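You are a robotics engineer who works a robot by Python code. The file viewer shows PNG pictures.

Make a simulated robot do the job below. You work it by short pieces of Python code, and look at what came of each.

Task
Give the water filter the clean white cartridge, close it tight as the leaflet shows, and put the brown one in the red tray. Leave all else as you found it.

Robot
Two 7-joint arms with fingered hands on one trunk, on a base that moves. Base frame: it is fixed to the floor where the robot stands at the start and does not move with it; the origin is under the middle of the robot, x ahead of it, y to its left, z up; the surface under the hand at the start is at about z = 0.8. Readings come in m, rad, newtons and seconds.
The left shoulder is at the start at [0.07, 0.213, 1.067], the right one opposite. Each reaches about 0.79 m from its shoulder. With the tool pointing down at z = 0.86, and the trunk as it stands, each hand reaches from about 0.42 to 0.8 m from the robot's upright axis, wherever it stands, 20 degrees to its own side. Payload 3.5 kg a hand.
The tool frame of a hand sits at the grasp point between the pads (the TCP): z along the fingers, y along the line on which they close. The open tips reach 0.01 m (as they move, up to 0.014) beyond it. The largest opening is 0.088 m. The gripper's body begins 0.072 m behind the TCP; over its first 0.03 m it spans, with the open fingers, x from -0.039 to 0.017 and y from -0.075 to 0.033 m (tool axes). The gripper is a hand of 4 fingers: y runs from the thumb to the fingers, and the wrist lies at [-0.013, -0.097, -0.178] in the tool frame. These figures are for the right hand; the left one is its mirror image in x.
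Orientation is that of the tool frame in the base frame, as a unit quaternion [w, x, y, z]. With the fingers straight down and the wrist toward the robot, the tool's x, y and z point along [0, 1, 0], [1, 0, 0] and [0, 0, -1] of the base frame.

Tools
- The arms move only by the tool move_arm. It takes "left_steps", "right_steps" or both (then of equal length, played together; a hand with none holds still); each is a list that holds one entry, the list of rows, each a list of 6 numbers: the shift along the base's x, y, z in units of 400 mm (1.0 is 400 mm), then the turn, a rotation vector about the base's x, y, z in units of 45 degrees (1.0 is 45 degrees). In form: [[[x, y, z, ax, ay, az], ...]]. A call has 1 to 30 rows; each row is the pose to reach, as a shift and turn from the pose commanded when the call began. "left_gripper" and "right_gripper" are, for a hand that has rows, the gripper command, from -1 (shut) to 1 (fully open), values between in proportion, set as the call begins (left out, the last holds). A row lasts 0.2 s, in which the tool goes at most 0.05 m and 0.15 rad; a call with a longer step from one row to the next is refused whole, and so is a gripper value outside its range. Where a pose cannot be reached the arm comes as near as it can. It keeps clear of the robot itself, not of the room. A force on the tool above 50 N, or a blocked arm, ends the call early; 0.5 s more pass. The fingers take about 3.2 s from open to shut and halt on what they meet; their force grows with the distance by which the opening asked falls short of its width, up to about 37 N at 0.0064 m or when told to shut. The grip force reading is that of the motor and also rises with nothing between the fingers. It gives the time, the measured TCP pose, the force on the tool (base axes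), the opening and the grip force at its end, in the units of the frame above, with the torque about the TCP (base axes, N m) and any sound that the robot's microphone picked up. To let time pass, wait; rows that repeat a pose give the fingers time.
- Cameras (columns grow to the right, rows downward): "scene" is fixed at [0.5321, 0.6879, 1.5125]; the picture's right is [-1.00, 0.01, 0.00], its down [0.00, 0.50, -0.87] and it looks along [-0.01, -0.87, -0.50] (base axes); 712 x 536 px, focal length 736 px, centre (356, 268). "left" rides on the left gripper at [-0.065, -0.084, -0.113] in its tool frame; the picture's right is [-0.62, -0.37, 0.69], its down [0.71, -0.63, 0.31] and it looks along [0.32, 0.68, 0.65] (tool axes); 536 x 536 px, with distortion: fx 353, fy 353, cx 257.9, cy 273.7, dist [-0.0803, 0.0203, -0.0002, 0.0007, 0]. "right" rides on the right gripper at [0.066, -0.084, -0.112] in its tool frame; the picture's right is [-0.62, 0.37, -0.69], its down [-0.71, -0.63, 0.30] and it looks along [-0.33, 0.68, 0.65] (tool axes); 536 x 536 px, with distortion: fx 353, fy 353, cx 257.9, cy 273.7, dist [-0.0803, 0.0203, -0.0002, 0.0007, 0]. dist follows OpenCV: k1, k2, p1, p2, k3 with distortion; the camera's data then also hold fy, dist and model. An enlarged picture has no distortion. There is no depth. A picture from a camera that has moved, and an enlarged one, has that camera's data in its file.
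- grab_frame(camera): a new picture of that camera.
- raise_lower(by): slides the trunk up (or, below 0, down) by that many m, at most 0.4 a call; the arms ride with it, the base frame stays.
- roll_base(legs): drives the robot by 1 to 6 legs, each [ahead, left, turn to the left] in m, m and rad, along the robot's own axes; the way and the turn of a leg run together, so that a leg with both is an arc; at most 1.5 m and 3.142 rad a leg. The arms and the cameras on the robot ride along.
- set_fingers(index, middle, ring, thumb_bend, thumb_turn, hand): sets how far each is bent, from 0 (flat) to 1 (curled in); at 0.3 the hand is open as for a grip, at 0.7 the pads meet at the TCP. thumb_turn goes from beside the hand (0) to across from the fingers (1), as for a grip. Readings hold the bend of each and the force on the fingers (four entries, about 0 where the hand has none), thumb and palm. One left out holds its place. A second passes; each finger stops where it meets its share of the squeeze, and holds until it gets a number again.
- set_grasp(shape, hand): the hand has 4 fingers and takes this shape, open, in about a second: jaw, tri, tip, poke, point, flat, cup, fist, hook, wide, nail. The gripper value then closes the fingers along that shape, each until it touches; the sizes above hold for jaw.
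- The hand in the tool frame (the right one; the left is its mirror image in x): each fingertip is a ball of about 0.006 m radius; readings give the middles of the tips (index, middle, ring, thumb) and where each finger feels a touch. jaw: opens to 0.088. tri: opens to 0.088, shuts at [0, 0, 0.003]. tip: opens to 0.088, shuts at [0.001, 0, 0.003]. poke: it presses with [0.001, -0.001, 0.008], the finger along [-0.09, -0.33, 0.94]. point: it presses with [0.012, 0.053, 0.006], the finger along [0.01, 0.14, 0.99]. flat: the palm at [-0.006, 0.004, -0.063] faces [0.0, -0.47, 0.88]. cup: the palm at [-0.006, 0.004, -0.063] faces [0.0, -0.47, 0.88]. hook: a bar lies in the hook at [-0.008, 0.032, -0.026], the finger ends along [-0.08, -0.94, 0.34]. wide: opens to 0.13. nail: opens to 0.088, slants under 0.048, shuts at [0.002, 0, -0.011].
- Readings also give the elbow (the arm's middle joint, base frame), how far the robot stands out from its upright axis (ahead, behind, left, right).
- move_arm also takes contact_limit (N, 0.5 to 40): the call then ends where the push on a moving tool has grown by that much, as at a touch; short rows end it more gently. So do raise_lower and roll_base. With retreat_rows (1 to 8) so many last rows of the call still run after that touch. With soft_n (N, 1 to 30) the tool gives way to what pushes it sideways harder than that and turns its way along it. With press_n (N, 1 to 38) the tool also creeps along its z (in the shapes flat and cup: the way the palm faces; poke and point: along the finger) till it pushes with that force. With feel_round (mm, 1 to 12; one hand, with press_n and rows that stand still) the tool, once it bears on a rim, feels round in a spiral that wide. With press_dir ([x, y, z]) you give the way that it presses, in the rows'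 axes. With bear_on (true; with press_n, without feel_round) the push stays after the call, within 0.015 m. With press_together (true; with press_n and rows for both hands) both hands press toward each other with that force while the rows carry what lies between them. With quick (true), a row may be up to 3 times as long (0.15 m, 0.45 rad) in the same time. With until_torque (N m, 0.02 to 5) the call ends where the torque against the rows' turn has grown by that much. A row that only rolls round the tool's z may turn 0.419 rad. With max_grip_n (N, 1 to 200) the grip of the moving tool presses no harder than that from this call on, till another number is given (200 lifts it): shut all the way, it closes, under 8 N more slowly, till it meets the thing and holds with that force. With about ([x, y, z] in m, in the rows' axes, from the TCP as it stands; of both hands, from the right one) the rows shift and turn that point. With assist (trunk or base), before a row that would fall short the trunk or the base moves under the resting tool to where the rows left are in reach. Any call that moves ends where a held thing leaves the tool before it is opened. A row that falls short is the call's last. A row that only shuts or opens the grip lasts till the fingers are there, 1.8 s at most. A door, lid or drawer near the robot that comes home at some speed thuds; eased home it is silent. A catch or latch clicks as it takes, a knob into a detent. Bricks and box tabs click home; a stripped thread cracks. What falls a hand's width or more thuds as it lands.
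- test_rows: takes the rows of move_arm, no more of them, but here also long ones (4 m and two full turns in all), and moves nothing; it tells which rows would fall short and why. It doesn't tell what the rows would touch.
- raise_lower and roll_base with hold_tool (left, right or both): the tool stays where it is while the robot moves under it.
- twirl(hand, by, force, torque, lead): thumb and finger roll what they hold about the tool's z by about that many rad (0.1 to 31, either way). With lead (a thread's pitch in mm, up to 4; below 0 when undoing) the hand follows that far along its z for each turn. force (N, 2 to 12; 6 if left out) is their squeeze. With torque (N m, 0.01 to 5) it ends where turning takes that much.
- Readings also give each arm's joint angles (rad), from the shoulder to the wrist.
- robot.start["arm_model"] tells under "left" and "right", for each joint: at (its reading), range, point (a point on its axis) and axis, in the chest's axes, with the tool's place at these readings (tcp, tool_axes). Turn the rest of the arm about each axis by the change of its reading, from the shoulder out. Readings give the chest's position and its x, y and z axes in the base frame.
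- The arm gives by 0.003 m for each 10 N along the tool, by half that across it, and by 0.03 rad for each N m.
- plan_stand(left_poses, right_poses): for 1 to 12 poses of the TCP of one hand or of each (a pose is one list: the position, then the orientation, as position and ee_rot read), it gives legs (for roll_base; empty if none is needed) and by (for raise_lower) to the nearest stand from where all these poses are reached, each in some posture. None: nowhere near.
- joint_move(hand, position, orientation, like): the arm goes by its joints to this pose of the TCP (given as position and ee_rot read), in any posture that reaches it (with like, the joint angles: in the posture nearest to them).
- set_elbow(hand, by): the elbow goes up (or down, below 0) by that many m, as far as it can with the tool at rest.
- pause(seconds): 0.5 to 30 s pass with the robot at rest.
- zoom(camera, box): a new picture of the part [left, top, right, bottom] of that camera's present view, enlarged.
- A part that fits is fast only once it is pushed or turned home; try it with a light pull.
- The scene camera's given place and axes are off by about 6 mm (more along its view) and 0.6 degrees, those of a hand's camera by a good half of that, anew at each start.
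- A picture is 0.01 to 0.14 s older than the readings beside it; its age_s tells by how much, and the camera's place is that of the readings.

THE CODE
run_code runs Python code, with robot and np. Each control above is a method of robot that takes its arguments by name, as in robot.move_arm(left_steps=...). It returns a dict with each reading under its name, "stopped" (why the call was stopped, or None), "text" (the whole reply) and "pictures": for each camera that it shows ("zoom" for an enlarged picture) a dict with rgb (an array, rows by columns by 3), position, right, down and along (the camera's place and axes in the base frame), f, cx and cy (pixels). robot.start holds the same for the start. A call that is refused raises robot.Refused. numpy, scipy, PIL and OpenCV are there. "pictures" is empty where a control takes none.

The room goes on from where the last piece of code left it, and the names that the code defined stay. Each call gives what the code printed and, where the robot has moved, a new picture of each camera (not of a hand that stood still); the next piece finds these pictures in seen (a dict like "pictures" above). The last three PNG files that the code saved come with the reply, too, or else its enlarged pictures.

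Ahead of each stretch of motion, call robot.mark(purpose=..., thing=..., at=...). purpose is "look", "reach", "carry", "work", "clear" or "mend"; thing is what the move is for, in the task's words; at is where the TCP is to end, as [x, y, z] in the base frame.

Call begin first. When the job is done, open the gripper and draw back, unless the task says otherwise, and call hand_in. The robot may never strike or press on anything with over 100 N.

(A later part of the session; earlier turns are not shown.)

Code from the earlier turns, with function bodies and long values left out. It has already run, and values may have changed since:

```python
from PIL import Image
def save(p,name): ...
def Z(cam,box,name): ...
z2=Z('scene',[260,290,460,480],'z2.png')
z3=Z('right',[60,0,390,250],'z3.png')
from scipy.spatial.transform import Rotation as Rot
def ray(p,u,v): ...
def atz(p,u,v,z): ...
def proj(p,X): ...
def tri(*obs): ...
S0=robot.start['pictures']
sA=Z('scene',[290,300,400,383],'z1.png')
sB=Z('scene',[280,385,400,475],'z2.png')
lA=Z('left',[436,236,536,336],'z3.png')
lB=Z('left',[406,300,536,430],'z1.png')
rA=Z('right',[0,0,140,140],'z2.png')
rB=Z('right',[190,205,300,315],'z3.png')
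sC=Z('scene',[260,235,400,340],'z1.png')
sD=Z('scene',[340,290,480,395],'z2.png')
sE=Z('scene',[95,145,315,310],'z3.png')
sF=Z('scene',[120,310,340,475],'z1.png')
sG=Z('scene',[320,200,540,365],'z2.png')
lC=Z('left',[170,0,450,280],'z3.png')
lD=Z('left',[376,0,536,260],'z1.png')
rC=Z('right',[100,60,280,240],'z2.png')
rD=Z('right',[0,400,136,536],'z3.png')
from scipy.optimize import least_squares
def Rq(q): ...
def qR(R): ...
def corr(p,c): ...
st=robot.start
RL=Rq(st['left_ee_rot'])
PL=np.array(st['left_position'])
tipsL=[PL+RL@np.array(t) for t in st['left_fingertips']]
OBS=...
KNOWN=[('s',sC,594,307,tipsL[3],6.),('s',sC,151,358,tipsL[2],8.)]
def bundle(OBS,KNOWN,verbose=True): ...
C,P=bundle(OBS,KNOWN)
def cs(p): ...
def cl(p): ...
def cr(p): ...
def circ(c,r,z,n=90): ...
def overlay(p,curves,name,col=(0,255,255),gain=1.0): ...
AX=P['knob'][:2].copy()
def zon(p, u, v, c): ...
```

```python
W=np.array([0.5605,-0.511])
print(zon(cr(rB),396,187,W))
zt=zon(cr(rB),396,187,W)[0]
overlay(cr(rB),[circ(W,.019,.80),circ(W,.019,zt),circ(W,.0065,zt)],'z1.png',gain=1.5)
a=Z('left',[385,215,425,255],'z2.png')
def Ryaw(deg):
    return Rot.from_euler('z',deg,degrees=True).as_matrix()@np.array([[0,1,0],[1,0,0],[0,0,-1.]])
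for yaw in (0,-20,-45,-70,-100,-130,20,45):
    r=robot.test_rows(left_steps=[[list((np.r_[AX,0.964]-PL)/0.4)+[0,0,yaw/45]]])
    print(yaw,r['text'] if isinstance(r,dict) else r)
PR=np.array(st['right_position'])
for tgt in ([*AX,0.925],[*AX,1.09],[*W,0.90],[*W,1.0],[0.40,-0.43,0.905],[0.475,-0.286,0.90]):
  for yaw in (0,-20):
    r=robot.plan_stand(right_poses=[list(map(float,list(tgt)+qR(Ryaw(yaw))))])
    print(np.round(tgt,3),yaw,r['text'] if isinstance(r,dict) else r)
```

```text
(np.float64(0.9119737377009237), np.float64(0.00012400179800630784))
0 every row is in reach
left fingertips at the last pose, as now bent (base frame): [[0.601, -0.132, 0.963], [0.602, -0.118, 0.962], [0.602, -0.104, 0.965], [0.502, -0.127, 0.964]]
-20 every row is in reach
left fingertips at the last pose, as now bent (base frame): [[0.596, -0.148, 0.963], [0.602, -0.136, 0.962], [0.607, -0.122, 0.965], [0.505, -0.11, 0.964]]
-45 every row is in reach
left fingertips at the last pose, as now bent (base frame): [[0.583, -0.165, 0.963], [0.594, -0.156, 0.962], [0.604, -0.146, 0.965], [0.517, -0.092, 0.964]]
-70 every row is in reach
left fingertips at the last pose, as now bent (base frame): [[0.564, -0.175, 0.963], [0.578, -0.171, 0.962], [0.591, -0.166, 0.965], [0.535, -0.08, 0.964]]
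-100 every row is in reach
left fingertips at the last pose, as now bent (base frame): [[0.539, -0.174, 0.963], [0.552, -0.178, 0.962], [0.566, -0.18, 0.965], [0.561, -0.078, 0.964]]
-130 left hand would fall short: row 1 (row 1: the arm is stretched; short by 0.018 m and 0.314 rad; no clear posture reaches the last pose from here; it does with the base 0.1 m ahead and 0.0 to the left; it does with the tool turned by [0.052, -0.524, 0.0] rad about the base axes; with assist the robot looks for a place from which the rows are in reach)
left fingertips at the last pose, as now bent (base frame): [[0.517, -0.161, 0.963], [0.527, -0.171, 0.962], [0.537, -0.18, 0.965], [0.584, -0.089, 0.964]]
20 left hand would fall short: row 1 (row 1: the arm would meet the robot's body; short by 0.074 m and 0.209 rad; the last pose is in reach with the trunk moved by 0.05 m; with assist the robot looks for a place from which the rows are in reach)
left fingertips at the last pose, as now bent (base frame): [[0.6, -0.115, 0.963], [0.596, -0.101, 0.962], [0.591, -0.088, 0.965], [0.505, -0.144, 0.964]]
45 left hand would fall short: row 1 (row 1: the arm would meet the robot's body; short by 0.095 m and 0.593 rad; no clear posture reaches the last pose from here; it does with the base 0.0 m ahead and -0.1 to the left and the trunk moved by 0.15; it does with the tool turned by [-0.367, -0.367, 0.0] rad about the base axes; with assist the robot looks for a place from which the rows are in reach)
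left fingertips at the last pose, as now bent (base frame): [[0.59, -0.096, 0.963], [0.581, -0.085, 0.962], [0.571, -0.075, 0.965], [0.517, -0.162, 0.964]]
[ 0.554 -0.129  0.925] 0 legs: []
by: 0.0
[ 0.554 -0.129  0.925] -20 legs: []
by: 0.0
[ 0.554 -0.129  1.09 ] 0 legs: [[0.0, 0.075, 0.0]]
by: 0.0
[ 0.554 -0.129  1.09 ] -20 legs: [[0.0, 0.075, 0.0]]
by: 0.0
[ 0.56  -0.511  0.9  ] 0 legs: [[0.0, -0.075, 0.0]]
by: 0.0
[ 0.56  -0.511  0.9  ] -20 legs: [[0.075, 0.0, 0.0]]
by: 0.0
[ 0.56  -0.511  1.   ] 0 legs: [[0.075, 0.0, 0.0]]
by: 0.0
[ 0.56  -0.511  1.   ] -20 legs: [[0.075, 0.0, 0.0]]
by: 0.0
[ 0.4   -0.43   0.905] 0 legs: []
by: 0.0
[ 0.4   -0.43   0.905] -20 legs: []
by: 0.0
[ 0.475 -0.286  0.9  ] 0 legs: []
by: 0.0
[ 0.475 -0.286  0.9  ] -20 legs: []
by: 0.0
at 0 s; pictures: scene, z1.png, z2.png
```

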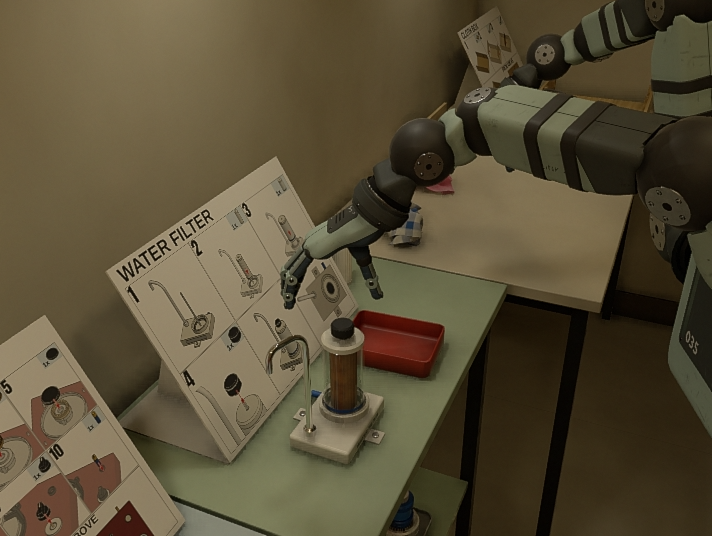

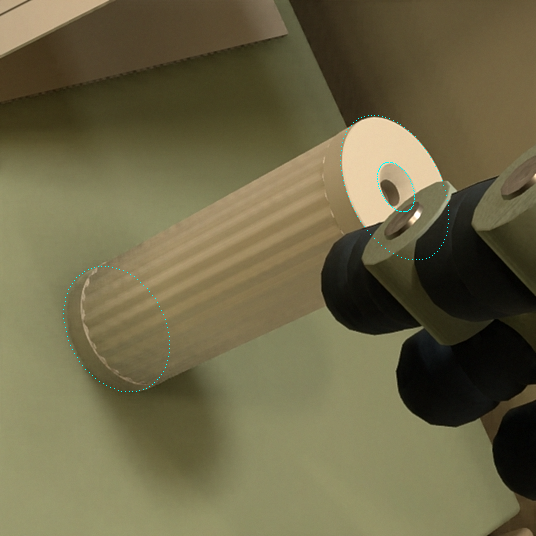

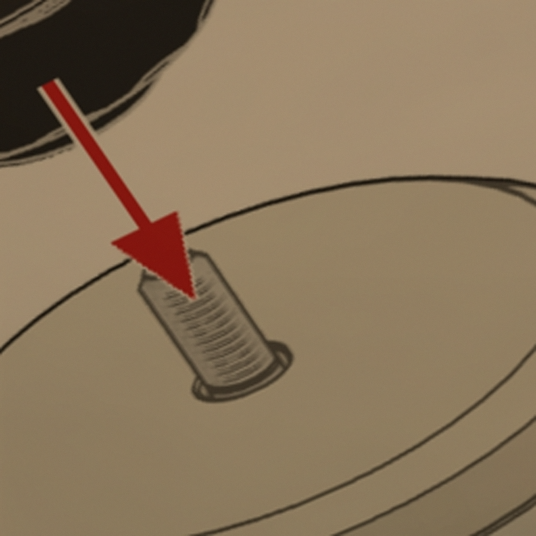

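```python
def pose(p,yaw): return list(map(float,list(p)+qR(Ryaw(yaw))))
for tgt in ([*AX,0.925],[*AX,1.09],[*W,0.90],[*W,1.0],[*W,1.09]):
  for yaw in (20,0,-20,-35):
    r=robot.test_rows(right_steps=[[list((np.array(tgt)-PR)/0.4)+[0,0,yaw/45]]])
    print(np.round(tgt,3),yaw,r['text'].split('\n')[0])
for yf in (0,-20):
  rp=[pose([*AX,0.925],yf),pose([*AX,1.09],yf),pose([*W,0.90],-25),pose([*W,1.0],-25),pose([0.40,-0.43,0.905],-25),pose([0.475,-0.286,0.90],-20)]
  lp=[pose([*AX,0.964],-30),pose([*AX,0.964],-70),pose([*AX,1.03],-50)]
  print(robot.plan_stand(right_poses=rp,left_poses=lp)['text'])
  print(robot.plan_stand(right_poses=rp)['text'])
# table edge
print(atz(cs(S0['scene']),385,535,0.8),atz(cs(S0['scene']),506,286,0.8),atz(cl(S0['left']),343,502,0.8),atz(cs(S0['scene']),603,303,0.8),atz(cs(S0['scene']),632,197,0.8))
```

```text
[ 0.554 -0.129  0.925] 20 every row is in reach
[ 0.554 -0.129  0.925] 0 every row is in reach
[ 0.554 -0.129  0.925] -20 right hand would fall short: row 1 (row 1: the arm would meet the robot's body; short by 0.262 m and 0.227 rad; another posture of the arm reaches the last pose; with assist the robot looks for a place from which the rows are in reach)
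[ 0.554 -0.129  0.925] -35 right hand would fall short: row 1 (row 1: the arm would meet the robot's body; short by 0.287 m and 0.419 rad; another posture of the arm reaches the last pose; with assist the robot looks for a place from which the rows are in reach)
[ 0.554 -0.129  1.09 ] 20 every row is in reach
[ 0.554 -0.129  1.09 ] 0 right hand would fall short: row 1 (row 1: the arm would meet the robot's body; short by 0.235 m and 0.0 rad; the last pose is in reach with the trunk moved by -0.1 m; with assist the robot looks for a place from which the rows are in reach)
[ 0.554 -0.129  1.09 ] -20 right hand would fall short: row 1 (row 1: the arm would meet the robot's body; short by 0.262 m and 0.227 rad; the last pose is in reach with the trunk moved by -0.1 m; with assist the robot looks for a place from which the rows are in reach)
[ 0.554 -0.129  1.09 ] -35 right hand would fall short: row 1 (row 1: the arm would meet the robot's body; short by 0.286 m and 0.436 rad; the last pose is in reach with the trunk moved by 0.15 m; with assist the robot looks for a place from which the rows are in reach)
[ 0.56  -0.511  0.9  ] 20 every row is in reach
[ 0.56  -0.511  0.9  ] 0 every row is in reach
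[ 0.56  -0.511  0.9  ] -20 every row is in reach
[ 0.56  -0.511  0.9  ] -35 every row is in reach
[ 0.56  -0.511  1.   ] 20 every row is in reach
[ 0.56  -0.511  1.   ] 0 every row is in reach
[ 0.56  -0.511  1.   ] -20 every row is in reach
[ 0.56  -0.511  1.   ] -35 every row is in reach
[ 0.56  -0.511  1.09 ] 20 every row is in reach
[ 0.56  -0.511  1.09 ] 0 every row is in reach
[ 0.56  -0.511  1.09 ] -20 every row is in reach
[ 0.56  -0.511  1.09 ] -35 every row is in reach
legs: [[0.075, 0.0, 0.0]]
by: 0.0
legs: [[0.075, 0.0, 0.0]]
by: 0.0
legs: [[0.075, 0.0, 0.0]]
by: 0.1
legs: [[0.0, 0.0, 0.262]]
by: 0.0
[0.503  0.0785 0.8   ] [ 0.2545 -0.4914  0.8   ] [0.5317 0.1213 0.8   ] [ 0.0915 -0.4298  0.8   ] [-0.1113 -0.8857  0.8   ]
at 0 s; pictures: scene
```

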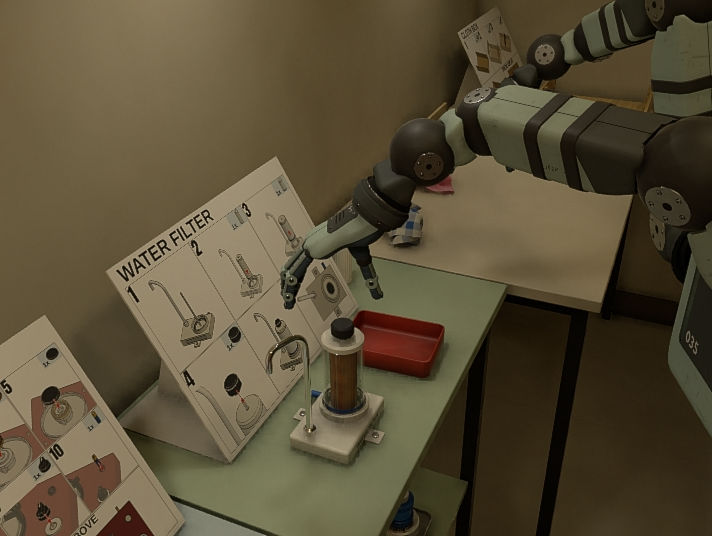

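```python
last=dict(robot.start)
LOG=[]
def upd(r,show=None):
    global last
    last={**last,**{k:v for k,v in r.items() if k!='pictures'}}; LOG.append(r)
    if show:
        for l in r['text'].split('\n'):
            other='right' if show=='left' else 'left'
            if show!='both' and l.startswith(other+'_'): continue
            if l.startswith(('stands out','trunk travel','chest axes')): continue
            print(l)
    return r
def cur(h): return np.array(last[h+'_position']),Rq(last[h+'_ee_rot'])
def curve(pts,rad=0.04):
    pts=[np.array(p,float) for p in pts]; out=[pts[0]]
    for i in range(1,len(pts)-1):
        a,b,c=pts[i-1:i+2]; la=np.linalg.norm(b-a); lc=np.linalg.norm(c-b)
        rr=rad[i-1] if hasattr(rad,'__len__') else rad
        ra=min(rr,la*(1 if i==1 else .5)); rc=min(rr,lc*(1 if i==len(pts)-2 else .5))
        p0=b+(a-b)/la*ra; p2=b+(c-b)/lc*rc
        for t in np.linspace(0,1,15): out.append((1-t)**2*p0+2*t*(1-t)*b+t*t*p2)
    out.append(pts[-1]); return np.array(out)
def rows(h,wps,R1=None,rad=0.04,step=0.035,n=None,turn=(0,1),astep=0.11):
    p0,R0=cur(h)
    cv_=curve([p0]+list(wps),rad); s=np.r_[0,np.cumsum(np.linalg.norm(np.diff(cv_,axis=0),axis=1))]; L=max(s[-1],1e-9)
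    rv=np.zeros(3) if R1 is None else Rot.from_matrix(R1@R0.T).as_rotvec()
    def mk(n):
        t=np.arange(1,n+1)/n; e=0.4*t+0.6*(3*t*t-2*t**3)
        Pp=np.stack([np.interp(e*L,s,cv_[:,k]) for k in range(3)],1)-p0
        f=np.clip((e-turn[0])/(turn[1]-turn[0]),0,1)
        return Pp,f[:,None]*rv
    if n is None:
        for n in range(1,31):
            Pp,A=mk(n)
            if np.linalg.norm(np.diff(np.r_[[np.zeros(3)],Pp],axis=0),axis=1).max()<=step and np.linalg.norm(np.diff(np.r_[[np.zeros(3)],A],axis=0),axis=1).max()<=astep: break
    Pp,A=mk(n)
    return [np.c_[Pp/0.4,A/(np.pi/4)].tolist()]
def gv(w): return float(np.clip(2*w/0.088-1,-1,1))
def mark(p,t,at): robot.mark(purpose=p,thing=t,at=[float(x) for x in at])
tg=np.r_[AX,0.964]
mark('reach','black knob of the water filter',tg)
r=upd(robot.set_grasp(shape='tip',hand='left'),'left')
rw=rows('left',[[*AX,1.03],tg],Ryaw(-45),rad=0.04,step=0.025,turn=(0,0.75))
print(len(rw[0]),robot.test_rows(left_steps=rw)['text'])
r=upd(robot.move_arm(left_steps=rw,left_gripper=gv(0.052)),'left')
```

```text
time: 0.9
left_position: [0.5607, -0.0482, 1.0613]
left_ee_rot: [-0.001, 0.707, 0.707, 0.0]
left_wrist_force: [0.1, 0.5, -0.1]
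left_wrist_torque: [-0.01, -0.01, 0.0]
left_opening: 0.088
left_gripper_force: 0.1
left_shape: tip
left_bend: [0.31, 0.9, 0.92, 0.33, 0.97]
left_finger forces: [0.1, 0.0, 0.0, 0.0, 0.0, 0.1]
left_fingertips: [[-0.0004, 0.049, 0.0018], [0.0068, -0.0025, -0.0348], [0.0214, -0.007, -0.0425], [0.0005, -0.0497, 0.0013]]
left_joint angles: [2.496, -0.183, 0.923, 1.216, 0.988, -0.489, -0.117]
left_elbow: [0.2551, 0.1367, 1.282]
robot x, y, heading: [-0.0022, 0.0019, 0.002]
chest position: [0.0033, -0.0016, 1.0665]
13 every row is in reach
left fingertips at the last pose, as now bent (base frame): [[0.586, -0.162, 0.963], [0.555, -0.12, 1.0], [0.562, -0.107, 1.007], [0.516, -0.092, 0.964]]
time: 4.6
left_position: [0.55, -0.1272, 0.9659]
left_ee_rot: [0.0, 0.923, 0.385, 0.0]
left_wrist_force: [-1.0, 0.7, -0.4]
left_wrist_torque: [-0.05, -0.02, -0.04]
left_opening: 0.0518
left_gripper_force: 0.1
left_shape: tip
left_bend: [0.46, 0.93, 0.95, 0.47, 0.99]
left_finger forces: [0.1, 0.1, 0.0, 0.1, 0.0, 0.1]
left_fingertips: [[-0.0002, 0.0319, 0.003], [0.007, -0.003, -0.0388], [0.0209, -0.0062, -0.0463], [0.0001, -0.0315, 0.003]]
left_joint angles: [2.271, -0.124, 0.908, 1.299, 0.476, -0.377, -0.592]
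left_elbow: [0.3023, 0.1551, 1.2413]
left joints allow a turn about the tool's z of: [1.047, -0.524]
robot x, y, heading: [-0.0022, 0.0019, 0.002]
chest position: [0.0035, -0.0016, 1.0665]
at 5 s; pictures: scene, left
```

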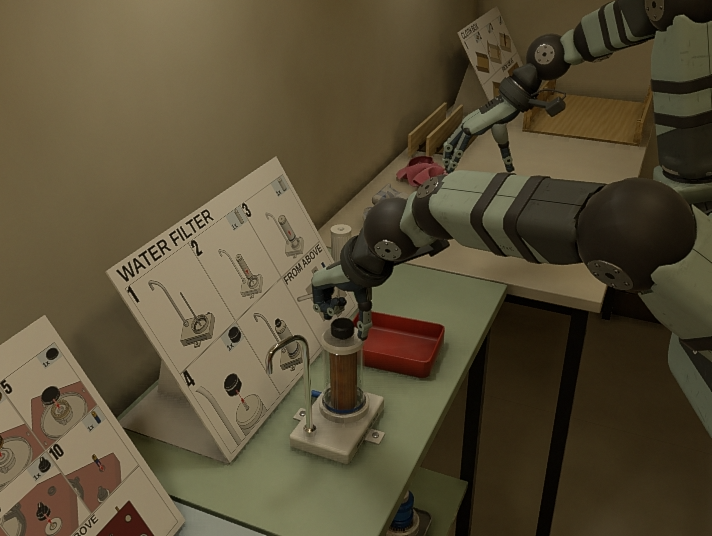

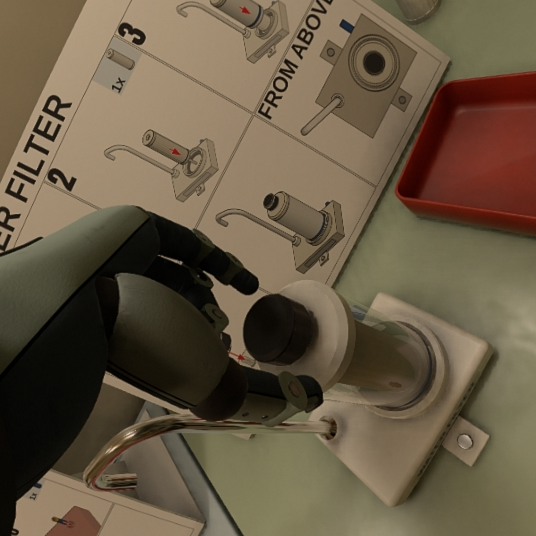

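```python
l2A=Z('left',[220,260,340,420],'z1.png')
l2B=Z('left',[240,0,460,220],'z2.png')
s2A=Z('scene',[295,280,395,355],'z3.png')
```

```text
at 5 s; pictures: z1.png, z2.png, z3.png
```

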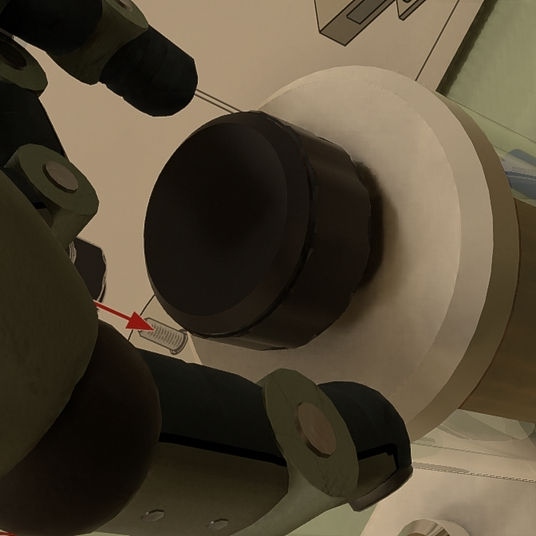

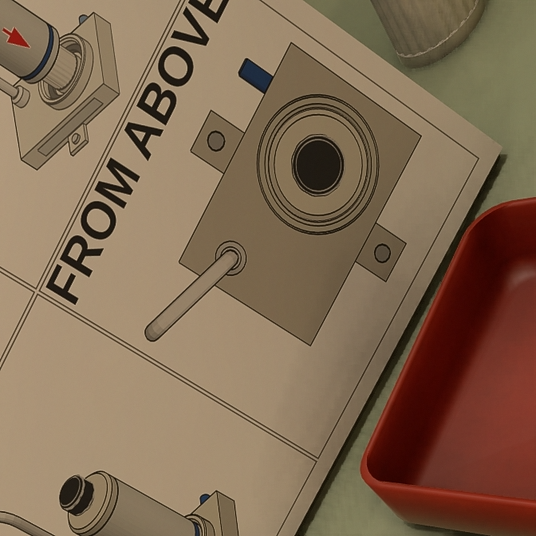

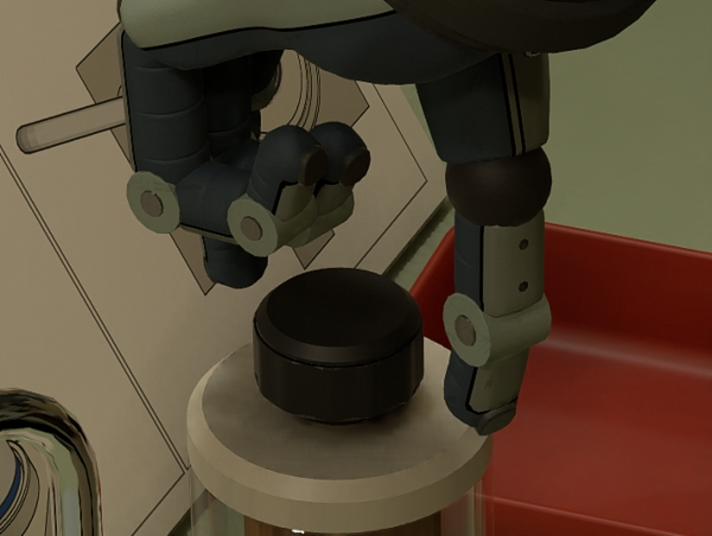

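```python
l2C=Z('left',[310,340,500,530],'z1.png')
l2D=Z('left',[140,100,340,300],'z2.png')
s2B=Z('scene',[295,210,395,285],'z3.png')
```

```text
at 5 s; pictures: z1.png, z2.png, z3.png
```

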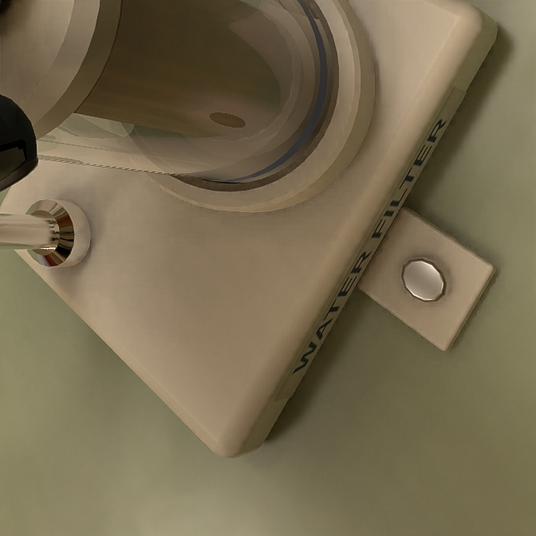

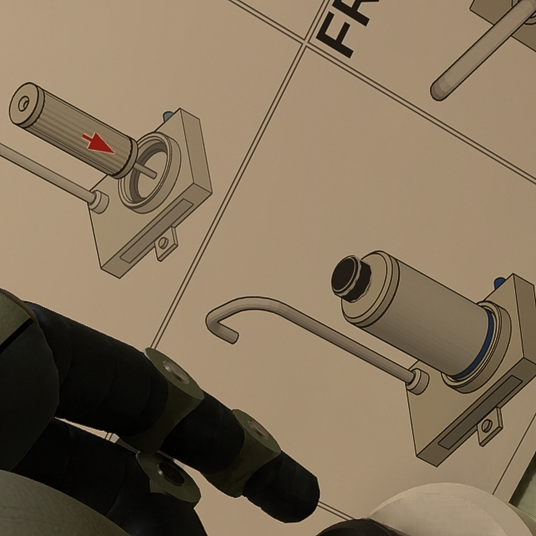

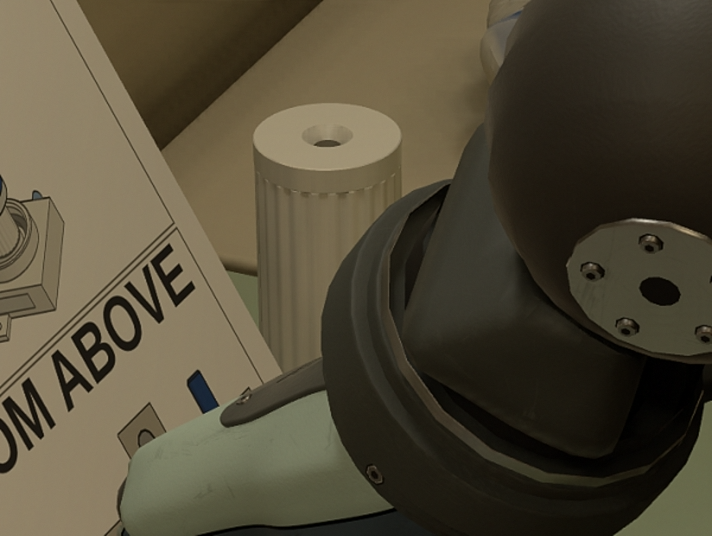

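```python
OBS['screwF'].append(('l',l2C,423.5,279))
OBS['holeA'].append(('l',l2B,216,141));OBS['holeB'].append(('l',l2B,382.5,253))
OBS['c1'].append(('l',l2B,179,263));OBS['c2'].append(('l',l2B,311,345));OBS['c3'].append(('l',l2B,421,136));OBS['c4'].append(('l',l2B,292,43));OBS['br'].append(('l',l2B,479,157))
OBS['arr3'].append(('l',l2B,32,48));OBS['arr2'].append(('l',l2D,115,152));OBS['tab2'].append(('l',l2D,165,243));OBS['tab5'].append(('l',l2D,488,426))
OBS['white']=[('s',s2B,327.5,135.5),('r',rB,396,187)]
OBS['cross23']=[('r',rC,318,58),('l',l2D,305,43),('l',l2B,38,292)]
p,R=cur('left');t2=[p+R@np.array(t) for t in last['left_fingertips']]
print(proj(cl(l2A),np.array(t2)),proj(cs(s2A),np.array(t2)),proj(cl(l2A),P['knob']))
KNOWN+= [('s',s2A,235,258,t2[0],5.),('s',s2A,478,397,t2[3],6.),('l',l2A,161,81,t2[0],5.),('l',l2A,358,434,t2[3],8.)]
C,P=bundle(OBS,KNOWN)
AX=P['knob'][:2].copy();zk=P['knob'][2]
overlay(cl(l2A),[circ(AX,.0135,zk),circ(AX,.016,zk-.0022),circ(AX,.016,zk-.014),circ(AX,.029,zk-.023),circ(AX,.029,zk-.030),circ(AX,.026,zk-.021)],'z1.png',gain=2)
```

```text
[[ 157.918    82.8359]
 [ -38.0136  227.5207]
 [-158.6763  319.5525]
 [ 346.4998  441.4133]] [[238.7297 256.8547]
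 [337.2794 153.9649]
 [293.8556 155.2949]
 [477.4382 390.4627]] [[211.579  221.6683]]
{'s': array([-0.0035, -0.0053,  0.0001, -0.0016, -0.0044,  0.0064]), 'l': array([ 0.0008,  0.0022, -0.0042,  0.0004,  0.0041, -0.0032]), 'r': array([ 0.0024,  0.0003, -0.0016,  0.001 ,  0.0003,  0.0016])} 11.32447470341929
knob [ 0.5529 -0.1287  0.9657] [0.0005 0.0005 0.0008] [array([0.5, 0.2]), array([-0.1, -0.2])]
screwF [ 0.509  -0.0867  0.8073] [0.0005 0.0004 0.0012] [array([0.3, 0. ]), array([-0.2, -0.2]), array([ 0.2, -0.1])]
screwB [ 0.613  -0.1342  0.8064] [0.0007 0.001  0.0013] [array([0.2, 0.2]), array([ 0.3, -0.1])]
cross12 [ 0.7076 -0.1956  0.9259] [0.0011 0.001  0.0012] [array([-0.5, -0.6]), array([0.6, 0.2]), array([-0.2,  0.5])]
tl [ 0.8232 -0.1019  1.0395] [0.0015 0.0012 0.0011] [array([-0.1, -0.3]), array([0.2, 0.3])]
ml [ 0.7633 -0.074   0.9262] [0.0013 0.0011 0.0013] [array([-0.3, -0.4]), array([0.3, 0.6])]
b45 [ 0.6478 -0.1684  0.8121] [0.001  0.0011 0.0016] [array([0.2, 0.1]), array([-0.1, -0.2])]
tab1 [ 0.7482 -0.1234  0.9384] [0.0012 0.0011 0.0012] [array([-0.2, -0.2]), array([0.2, 0.3])]
tab5 [ 0.6324 -0.2188  0.8236] [0.0009 0.001  0.0013] [array([-0.8,  0.1]), array([-0.1, -0.5]), array([-0.9, -0.2]), array([ 0.4, -0.6])]
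tab2 [ 0.6903 -0.2485  0.9355] [0.0011 0.0011 0.0011] [array([-0.4, -0.4]), array([0.6, 0.3]), array([-0.2,  0.2])]
arr2 [ 0.6959 -0.2708  0.9586] [0.0011 0.0011 0.001 ] [array([0.3, 1. ]), array([ 1.3, -0.5]), array([0.3, 0.3]), array([-1.4,  1.1])]
arr3 [ 0.6404 -0.3936  0.9605] [0.0012 0.0016 0.0011] [array([1.3, 0.7]), array([-0.5,  1.1]), array([-2., -0.])]
holeA [ 0.6017 -0.3864  0.8949] [0.001  0.0015 0.0011] [array([-0.2,  0. ]), array([ 0.3, -0.3]), array([0.5, 0. ])]
holeB [ 0.5653 -0.3698  0.8258] [0.0009 0.0015 0.0013] [array([ 0.1, -0.1]), array([0.1, 0.1]), array([-0. ,  0.2])]
c1 [ 0.6168 -0.3435  0.8874] [0.001  0.0014 0.0011] [array([-0.5,  0.5]), array([-0.2, -0.4]), array([ 0.4, -0.9])]
c2 [ 0.5879 -0.33    0.8334] [0.0009 0.0013 0.0013] [array([ 0. , -0.4]), array([-0.1,  0.2]), array([-0. ,  0.5])]
c3 [ 0.5503 -0.4129  0.8332] [0.001  0.0017 0.0013] [array([-0.5, -0.4]), array([-0.5,  0.1]), array([0.3, 0.1])]
c4 [ 0.5786 -0.4258  0.8875] [0.0011 0.0017 0.0012] [array([-0.7, -0. ]), array([-0.6, -0. ]), array([ 0.2, -0.5])]
br [ 0.5359 -0.4127  0.8115] [0.001  0.0017 0.0014] [array([ 0.6, -0.6]), array([0.3, 0.3]), array([-0.2,  0.9])]
tr [ 0.6662 -0.4813  1.0652] [0.0016 0.0021 0.0014] [array([0., 0.]), array([ 0., -0.])]
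tcorner [ 0.2505 -0.4962  0.7987] [0.0015 0.0022 0.0019] [array([0., 0.]), array([ 0., -0.])]
white [ 0.5602 -0.5131  0.9118] [0.0013 0.0019 0.0012] [array([0.3, 0.6]), array([ 0.6, -0.2])]
cross23 [ 0.652  -0.3183  0.9249] [0.0012 0.0013 0.0011] [array([ 0.6, -0.4]), array([1.1, 0.4]), array([-0.6, -0.2])]
[-2.3744 -0.6124]
[-0.455  1.407]
[1.339  0.9288]
[-3.5975 -4.9146]
[ 2.3202 -1.5512]
[-6.3462 -1.4343]
at 5 s; pictures: z1.png
```

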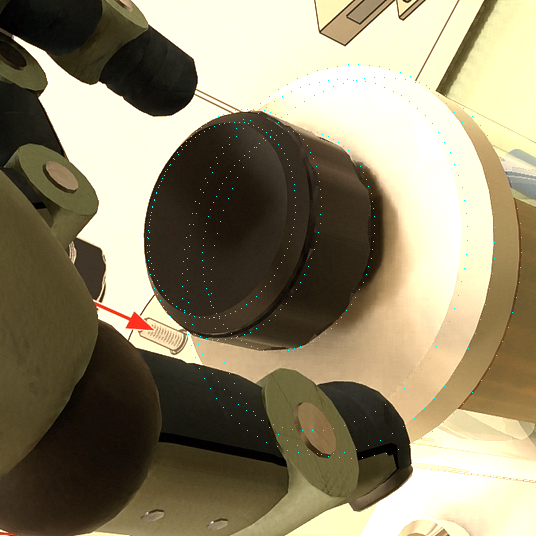

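```python
tg=np.r_[AX,0.9605]
mark('reach','black knob of the water filter',tg)
r=upd(robot.move_arm(left_steps=rows('left',[tg],n=3),left_gripper=gv(0.038)),'left')
if np.linalg.norm(cur('left')[0]-tg)<0.0018:
    mark('work','black knob of the water filter (unscrew)',tg+[0,0,0.002])
    r=upd(robot.twirl(hand='left',by=-6.28,force=8,lead=-1.5,torque=1.0),'left')
l3=Z('left',[220,260,340,420],'z1.png')
s3=Z('scene',[295,280,395,355],'z3.png')
```

```text
time: 5.7
left_position: [0.5539, -0.128, 0.9599]
left_ee_rot: [-0.001, 0.923, 0.385, -0.001]
left_wrist_force: [0.4, -0.1, 0.8]
left_wrist_torque: [0.0, -0.01, 0.01]
left_opening: 0.0351
left_gripper_force: 0.1
left_shape: tip
left_bend: [0.54, 0.93, 0.95, 0.54, 1.0]
left_finger forces: [0.0, 0.1, 0.0, 0.1, 0.0, 0.1]
left_fingertips: [[-0.0004, 0.0241, 0.0022], [0.0065, -0.0026, -0.0397], [0.0216, -0.0058, -0.0462], [-0.0004, -0.0239, 0.0026]]
left_joint angles: [2.253, -0.134, 0.899, 1.279, 0.469, -0.377, -0.597]
left_elbow: [0.3054, 0.152, 1.2338]
left joints allow a turn about the tool's z of: [1.047, -0.524]
robot x, y, heading: [-0.0022, 0.0019, 0.002]
chest position: [0.0035, -0.0017, 1.0665]
time: 75.0
left_position: [0.5539, -0.1301, 0.9613]
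left_ee_rot: [0.0, 0.887, 0.461, -0.006]
left_wrist_force: [-0.1, 0.4, 0.8]
left_mean force: [0.04, 0.33, -0.26]
left_wrist_torque: [-0.01, -0.02, 0.0]
left_opening: 0.0352
left_gripper_force: 0.1
left_shape: tip
left_bend: [0.54, 0.95, 0.96, 0.54, 1.0]
left_finger forces: [0.0, 0.2, 0.0, 0.0, 0.0, 0.1]
left_fingertips: [[-0.0009, 0.0229, 0.0037], [0.0074, -0.0034, -0.0423], [0.021, -0.0054, -0.0474], [0.0004, -0.0262, 0.0028]]
left_joint angles: [2.365, -0.246, 0.726, 1.309, 0.339, -0.387, -0.276]
left_elbow: [0.2855, 0.1204, 1.2519]
robot x, y, heading: [-0.0022, 0.0019, 0.002]
chest position: [0.0035, -0.0017, 1.0665]
fingers rolled: -6.283
strokes: 8
at 75 s; pictures: scene, left, z1.png, z3.png
```

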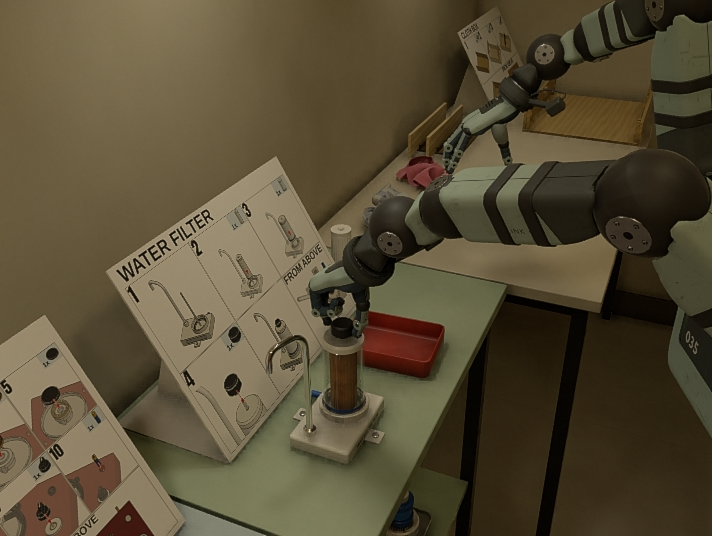

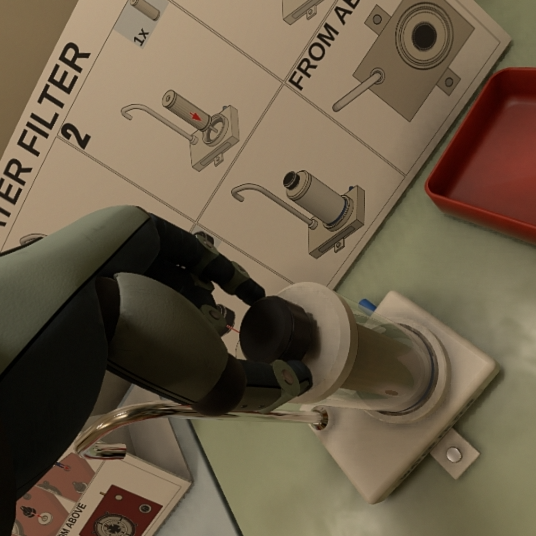

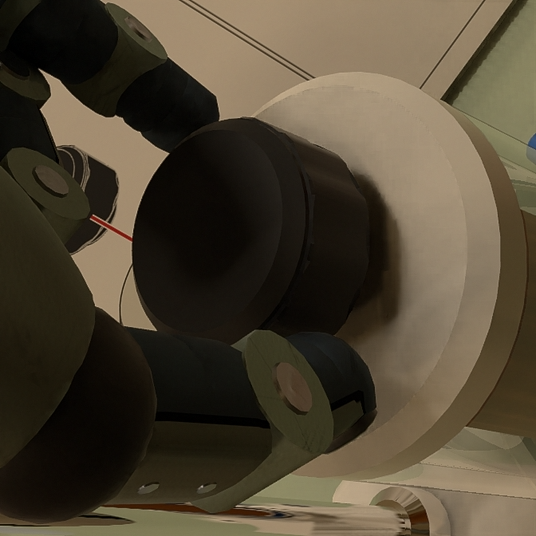

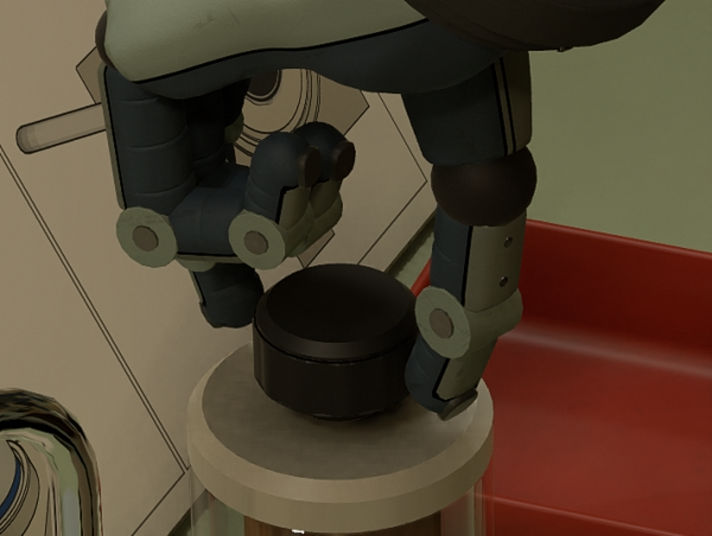

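```python
def knobtop(p):
    g=p['rgb'].astype(float).mean(2)[:,328:348].mean(1)
    seg=g[225:285]; th=(np.median(g[285:300])+seg.max())/2
    i=np.where(seg>th)[0].max(); return 225+i+(seg[i]-th)/(seg[i]-seg[i+1])
a,b=knobtop(s2A),knobtop(s3)
ppm=(proj(cs(s3),np.r_[AX,0.965])-proj(cs(s3),np.r_[AX,0.966]))[0,1]
print(a,b,ppm,(a-b)/ppm)
print(LOG[-1]['text'][-400:],LOG[-1]['stopped'])
```

```text
267.36325553560744 263.2344186046512 4.438689963115166 0.9301926841627274
]]
right_joint angles: [2.964, 0.024, -1.309, 2.068, -0.951, -0.522, -0.588]
right_elbow: [0.1307, -0.2459, 1.3533]
trunk travel left (down, up): [-0.63, 0.21]
robot x, y, heading: [-0.0022, 0.0019, 0.002]
stands out: [0.601, 0.265, 0.276, 0.519]
chest position: [0.0035, -0.0017, 1.0665]
chest axes: [[1.0, 0.0, -0.0025], [0.0, 1.0, 0.0016], [0.0025, -0.0016, 1.0]]
fingers rolled: -6.283
strokes: 8 None
at 75 s; pictures: none, as the robot has not moved
```

```python
mark('work','black knob of the water filter (unscrew)',np.r_[AX,0.965])
r=upd(robot.twirl(hand='left',by=-23,force=8,lead=-1.0),'left')
print(r['stopped'])
l4=Z('left',[220,260,340,420],'z1.png')
s4=Z('scene',[295,280,395,355],'z3.png')
```

```text
time: 138.9
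left_position: [0.5533, -0.1282, 0.9619]
left_ee_rot: [0.007, 0.954, 0.298, -0.008]
left_wrist_force: [-0.5, 0.2, -0.2]
left_mean force: [0.55, 0.31, -0.43]
left_wrist_torque: [-0.06, 0.04, -0.03]
left_opening: 0.0351
left_gripper_force: 0.0
left_shape: tip
left_bend: [0.53, 0.94, 0.96, 0.54, 1.0]
left_finger forces: [0.1, 0.0, 0.1, 0.0, 0.0, 0.0]
left_fingertips: [[0.0006, 0.0239, 0.0038], [0.0074, -0.0027, -0.0409], [0.021, -0.0054, -0.0474], [0.0001, -0.0242, 0.0018]]
left_joint angles: [2.337, -0.216, 0.569, 1.264, -0.049, -0.499, -0.454]
left_elbow: [0.2906, 0.134, 1.2471]
robot x, y, heading: [-0.0022, 0.0019, 0.002]
chest position: [0.0035, -0.0016, 1.0665]
fingers rolled: -4.189
strokes: 8
None
at 139 s; pictures: scene, left, z1.png, z3.png
```

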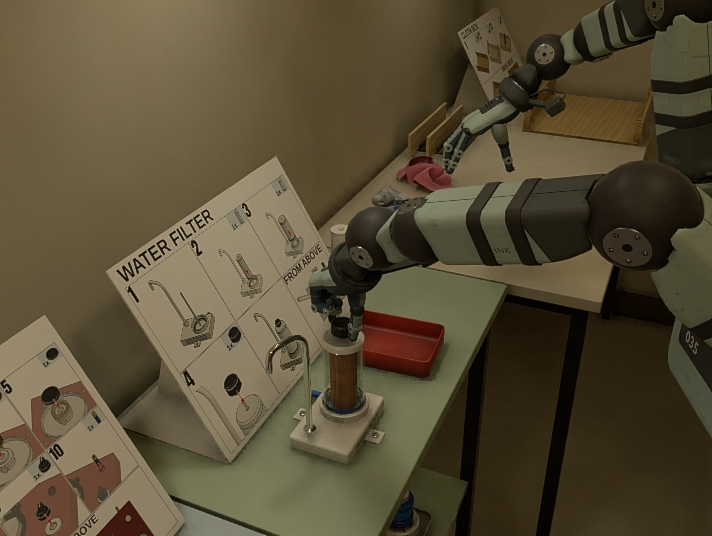

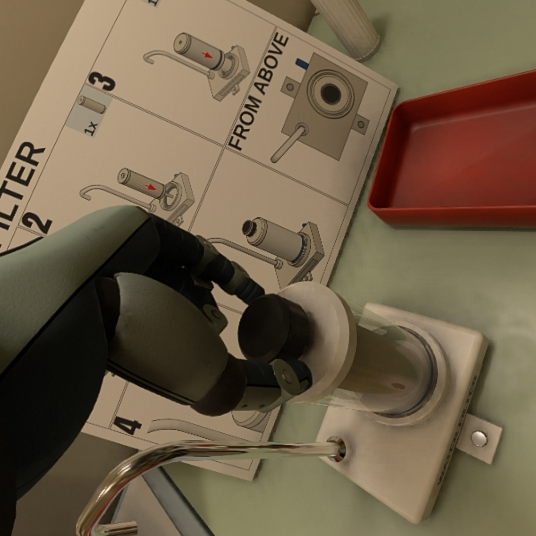

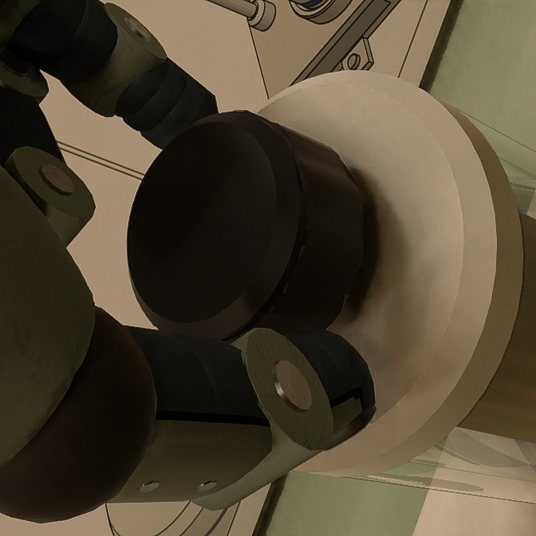

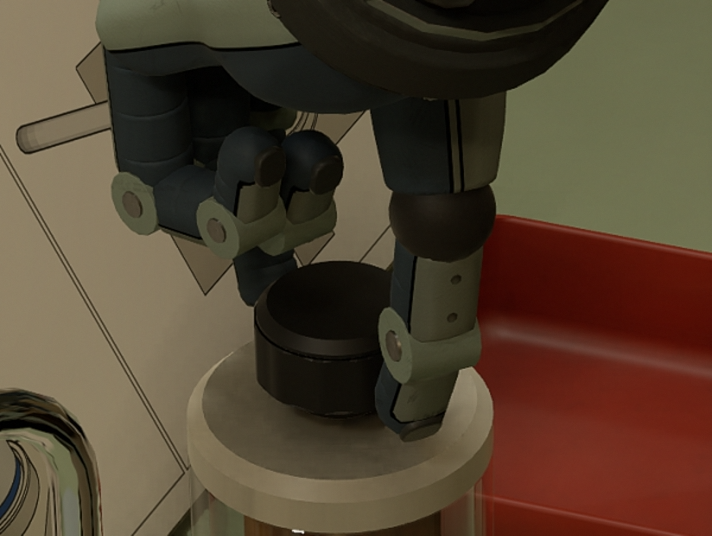

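```python
def yawof(R): return np.degrees(np.arctan2(R[1,1],R[0,1]))
p,R=cur('left');y0=yawof(R);print(y0,R[:,2],(knobtop(s2A)-knobtop(s4))/ppm)
for y in (-125,-120,-115,-110,-100,-20,-10,0,10,20):
    print(y,robot.test_rows(left_steps=[[[0,0,0,0,0,(y-y0)/45]]])['text'])
for ya,yb in ((-110,-10),(-105,-15),(-100,0),(-110,0)):
    print(ya,yb,robot.test_rows(left_steps=[[[0,0,0,0,0,(y-y0)/45] for y in (ya,yb,ya,yb,ya,yb)]])['text'])
```

```text
-55.300838252746566 [-0.0111 -0.0181 -0.9998] 1.5676698449816522
-125 left hand would fall short: row 1 (row 1: the arm is stretched; short by 0.001 m and 0.314 rad; no clear posture reaches the last pose from here; it does with the base 0.1 m ahead and 0.0 to the left; it does with the tool turned by [0.087, -0.524, 0.0] rad about the base axes; with assist the robot looks for a place from which the rows are in reach)
left fingertips at the last pose, as now bent (base frame): [[0.54, -0.148, 0.958], [0.562, -0.13, 1.002], [0.576, -0.136, 1.009], [0.568, -0.109, 0.959]]
-120 left hand would fall short: row 1 (row 1: the arm would meet the robot's body; short by 0.0 m and 0.209 rad; no clear posture reaches the last pose from here; it does with the base 0.1 m ahead and 0.0 to the left; it does with the tool turned by [0.14, -0.506, 0.0] rad about the base axes; with assist the robot looks for a place from which the rows are in reach)
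left fingertips at the last pose, as now bent (base frame): [[0.542, -0.149, 0.958], [0.562, -0.129, 1.002], [0.576, -0.134, 1.009], [0.566, -0.108, 0.959]]
-115 left hand would fall short: row 1 (row 1: the arm would meet the robot's body; short by 0.0 m and 0.122 rad; no clear posture reaches the last pose from here; it does with the base 0.1 m ahead and 0.0 to the left; it does with the tool turned by [0.175, -0.489, 0.0] rad about the base axes; with assist the robot looks for a place from which the rows are in reach)
left fingertips at the last pose, as now bent (base frame): [[0.544, -0.15, 0.958], [0.562, -0.129, 1.002], [0.576, -0.132, 1.009], [0.564, -0.107, 0.959]]
-110 every row is in reach
left fingertips at the last pose, as now bent (base frame): [[0.546, -0.151, 0.958], [0.562, -0.128, 1.002], [0.577, -0.13, 1.009], [0.562, -0.106, 0.959]]
-100 every row is in reach
left fingertips at the last pose, as now bent (base frame): [[0.55, -0.152, 0.958], [0.562, -0.126, 1.002], [0.577, -0.126, 1.009], [0.558, -0.105, 0.959]]
-20 every row is in reach
left fingertips at the last pose, as now bent (base frame): [[0.576, -0.137, 0.958], [0.553, -0.12, 1.002], [0.555, -0.105, 1.009], [0.531, -0.12, 0.959]]
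-10 every row is in reach
left fingertips at the last pose, as now bent (base frame): [[0.577, -0.133, 0.958], [0.552, -0.12, 1.002], [0.551, -0.106, 1.009], [0.53, -0.124, 0.959]]
0 every row is in reach
left fingertips at the last pose, as now bent (base frame): [[0.578, -0.128, 0.958], [0.55, -0.121, 1.002], [0.547, -0.106, 1.009], [0.53, -0.128, 0.959]]
10 left hand would fall short: row 1 (row 1: the arm would meet the robot's body; short by 0.001 m and 0.087 rad; another posture of the arm reaches the last pose; with assist the robot looks for a place from which the rows are in reach)
left fingertips at the last pose, as now bent (base frame): [[0.578, -0.124, 0.958], [0.549, -0.121, 1.002], [0.544, -0.108, 1.009], [0.53, -0.133, 0.959]]
20 left hand would fall short: row 1 (row 1: the arm would meet the robot's body; short by 0.001 m and 0.279 rad; the last pose is in reach with the trunk moved by 0.05 m; with assist the robot looks for a place from which the rows are in reach)
left fingertips at the last pose, as now bent (base frame): [[0.576, -0.12, 0.958], [0.548, -0.122, 1.002], [0.54, -0.11, 1.009], [0.531, -0.137, 0.959]]
-110 -10 every row is in reach
left fingertips at the last pose, as now bent (base frame): [[0.577, -0.133, 0.958], [0.552, -0.12, 1.002], [0.551, -0.106, 1.009], [0.53, -0.124, 0.959]]
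-105 -15 every row is in reach
left fingertips at the last pose, as now bent (base frame): [[0.577, -0.135, 0.958], [0.553, -0.12, 1.002], [0.553, -0.105, 1.009], [0.531, -0.122, 0.959]]
-100 0 every row is in reach
left fingertips at the last pose, as now bent (base frame): [[0.578, -0.128, 0.958], [0.55, -0.121, 1.002], [0.547, -0.106, 1.009], [0.53, -0.128, 0.959]]
-110 0 left hand would fall short: row 2, 4, 6 (row 2: the arm would meet the robot's body; short by 0.001 m and 0.14 rad; the last pose is in reach with the trunk moved by 0.05 m; with assist the robot looks for a place from which the rows are in reach)
left fingertips at the last pose, as now bent (base frame): [[0.578, -0.128, 0.958], [0.55, -0.121, 1.002], [0.547, -0.106, 1.009], [0.53, -0.128, 0.959]]
at 139 s; pictures: scene
```

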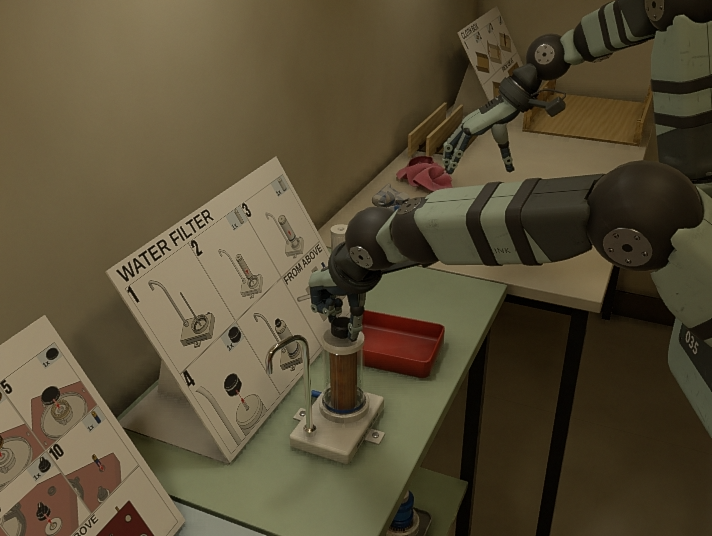

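```python
def ease(n):
    t=np.arange(1,n+1)/n; return 0.5*t+0.5*(3*t*t-2*t**3)
def brief(h='left'):
    p,R=cur(h)
    print('t',last['time'],'p',p,'yaw %.1f'%yawof(R),'tilt',R[:2,2],'open',last[h+'_opening'],'gf',last[h+'_gripper_force'],'F',LOG[-1].get(h+'_mean force',last[h+'_wrist_force']),'T',last[h+'_wrist_torque'],'ff',last[h+'_finger forces'],'stop',LOG[-1]['stopped'],[ (k,v) for k,v in LOG[-1].items() if 'sound' in k or 'heard' in k])
def rise():
    p=robot.zoom(camera='scene',box=[295,280,395,355])['pictures']['zoom']
    return p
def swing(yaw,tg,g=None,gain=0.6,wait=True,**kw):
    p,R=cur('left')
    Rt=Ryaw(yaw); dy=np.radians(yaw-yawof(R))
    Rz=Rot.from_rotvec([0,0,dy])
    tilt=Rot.from_matrix(Rt@(Rz.as_matrix()@R).T).as_rotvec()*gain
    d=(np.array(tg)-p)*gain
    n=max(2,int(np.ceil(abs(dy)/0.143)))
    rw=[[0]*6] if (g is not None and wait) else []
    for e in np.arange(1,n+1)/n:
        rv=(Rot.from_rotvec(tilt*e)*Rot.from_rotvec([0,0,dy*e])).as_rotvec()
        rw.append(list(d*e/0.4)+list(rv/(np.pi/4)))
    return upd(robot.move_arm(left_steps=[rw],**({} if g is None else {'left_gripper':g}),**kw))
turns=(6.283+4.189)/6.283
KX=np.array([0.5531,-0.1286])
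def stroke_out(deg=90,pull=0.0015):
    global turns
    upd(robot.move_arm(left_steps=[[[0]*6]],left_gripper=-1,max_grip_n=9)); brief()
    n=11
    rw=[[0,0,(0.00025*e+pull*max(0,(e-0.6)/0.4))/0.4,0,0,deg*e/45] for e in np.arange(1,n+1)/n]
    rw+= [rw[-1]]*2
    upd(robot.move_arm(left_steps=[rw])); brief(); turns+=deg/360
mark('work','black knob of the water filter (unscrew)',np.r_[KX,0.963])
swing(-102,np.r_[KX,0.9605+turns*0.001],g=gv(0.040),wait=False);brief()
stroke_out()
s5=Z('scene',[295,280,395,355],'z3.png');print(turns,(knobtop(s2A)-knobtop(s5))/ppm)
print(LOG[-1]['text'])
```

```text
t 140.7 p [ 0.5551 -0.1285  0.9624] yaw -102.1 tilt [-0.0141 -0.0005] open 0.039 gf 0.2 F [-0.3, -0.2, -0.6] T [0.02, 0.01, 0.01] ff [0.0, 0.1, 0.1, 0.0, 0.1, 0.0] stop None []
t 142.0 p [ 0.5556 -0.1288  0.962 ] yaw -101.9 tilt [-0.0141 -0.0005] open 0.0267 gf 8.9 F [0.31, -0.47, -0.04] T [0.0, -0.02, 0.04] ff [7.9, 0.0, 0.0, 0.0, 7.1, 0.0] stop None []
t 145.5 p [ 0.5543 -0.1268  0.9626] yaw -11.9 tilt [ 0.0004 -0.01  ] open 0.0267 gf 9.2 F [0.05, 1.86, -2.59] T [0.01, 0.03, -0.04] ff [7.1, 0.1, 0.0, 0.1, 7.8, 0.0] stop None []
1.9167197198790389 1.8092250046012939
time: 145.5
left_position: [0.5543, -0.1268, 0.9626]
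left_ee_rot: [0.004, 0.776, 0.63, -0.003]
left_wrist_force: [-0.2, 1.2, -1.8]
left_mean force: [0.05, 1.86, -2.59]
left_wrist_torque: [0.01, 0.03, -0.04]
left_opening: 0.0267
left_gripper_force: 9.2
left_shape: tip
left_bend: [0.58, 1.0, 1.0, 0.58, 1.0]
left_finger forces: [7.1, 0.1, 0.0, 0.1, 7.8, 0.0]
left_fingertips: [[0.0002, 0.0181, 0.0025], [0.0069, -0.0019, -0.0491], [0.0209, -0.0024, -0.0553], [-0.0002, -0.0201, 0.0016]]
left_touch: [[0.0003, 0.0156, 0.0028], -, -, [0.0006, -0.0161, 0.0024]]
left_joint angles: [2.243, -0.278, 1.038, 1.189, 0.937, -0.23, -0.187]
left_elbow: [0.2969, 0.1087, 1.2287]
right_position: [0.3288, -0.456, 1.0515]
right_ee_rot: [-0.001, 0.707, 0.707, 0.0]
right_wrist_force: [0.8, 0.7, -0.6]
right_mean force: [-0.02, 0.22, 0.36]
right_wrist_torque: [0.02, 0.02, 0.0]
right_opening: 0.0877
right_gripper_force: 0.0
right_shape: jaw
right_bend: [0.3, 0.3, 0.3, 0.3, 0.97]
right_finger forces: [0.0, 0.0, 0.0, 0.0, 0.0, 0.0]
right_fingertips: [[0.0047, 0.0494, 0.0019], [-0.0086, 0.0503, 0.0024], [-0.0225, 0.0501, -0.0001], [-0.0008, -0.0502, 0.0019]]
right_joint angles: [2.964, 0.023, -1.311, 2.068, -0.951, -0.522, -0.588]
right_elbow: [0.1307, -0.2459, 1.3533]
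left joints allow a turn about the tool's z of: [1.571, 0.0]
trunk travel left (down, up): [-0.63, 0.21]
robot x, y, heading: [-0.0022, 0.0019, 0.002]
stands out: [0.593, 0.265, 0.277, 0.518]
chest position: [0.0029, -0.0012, 1.0669]
chest axes: [[1.0, 0.0, -0.0029], [0.0, 1.0, 0.0013], [0.0029, -0.0013, 1.0]]
at 146 s; pictures: scene, left, z3.png
```

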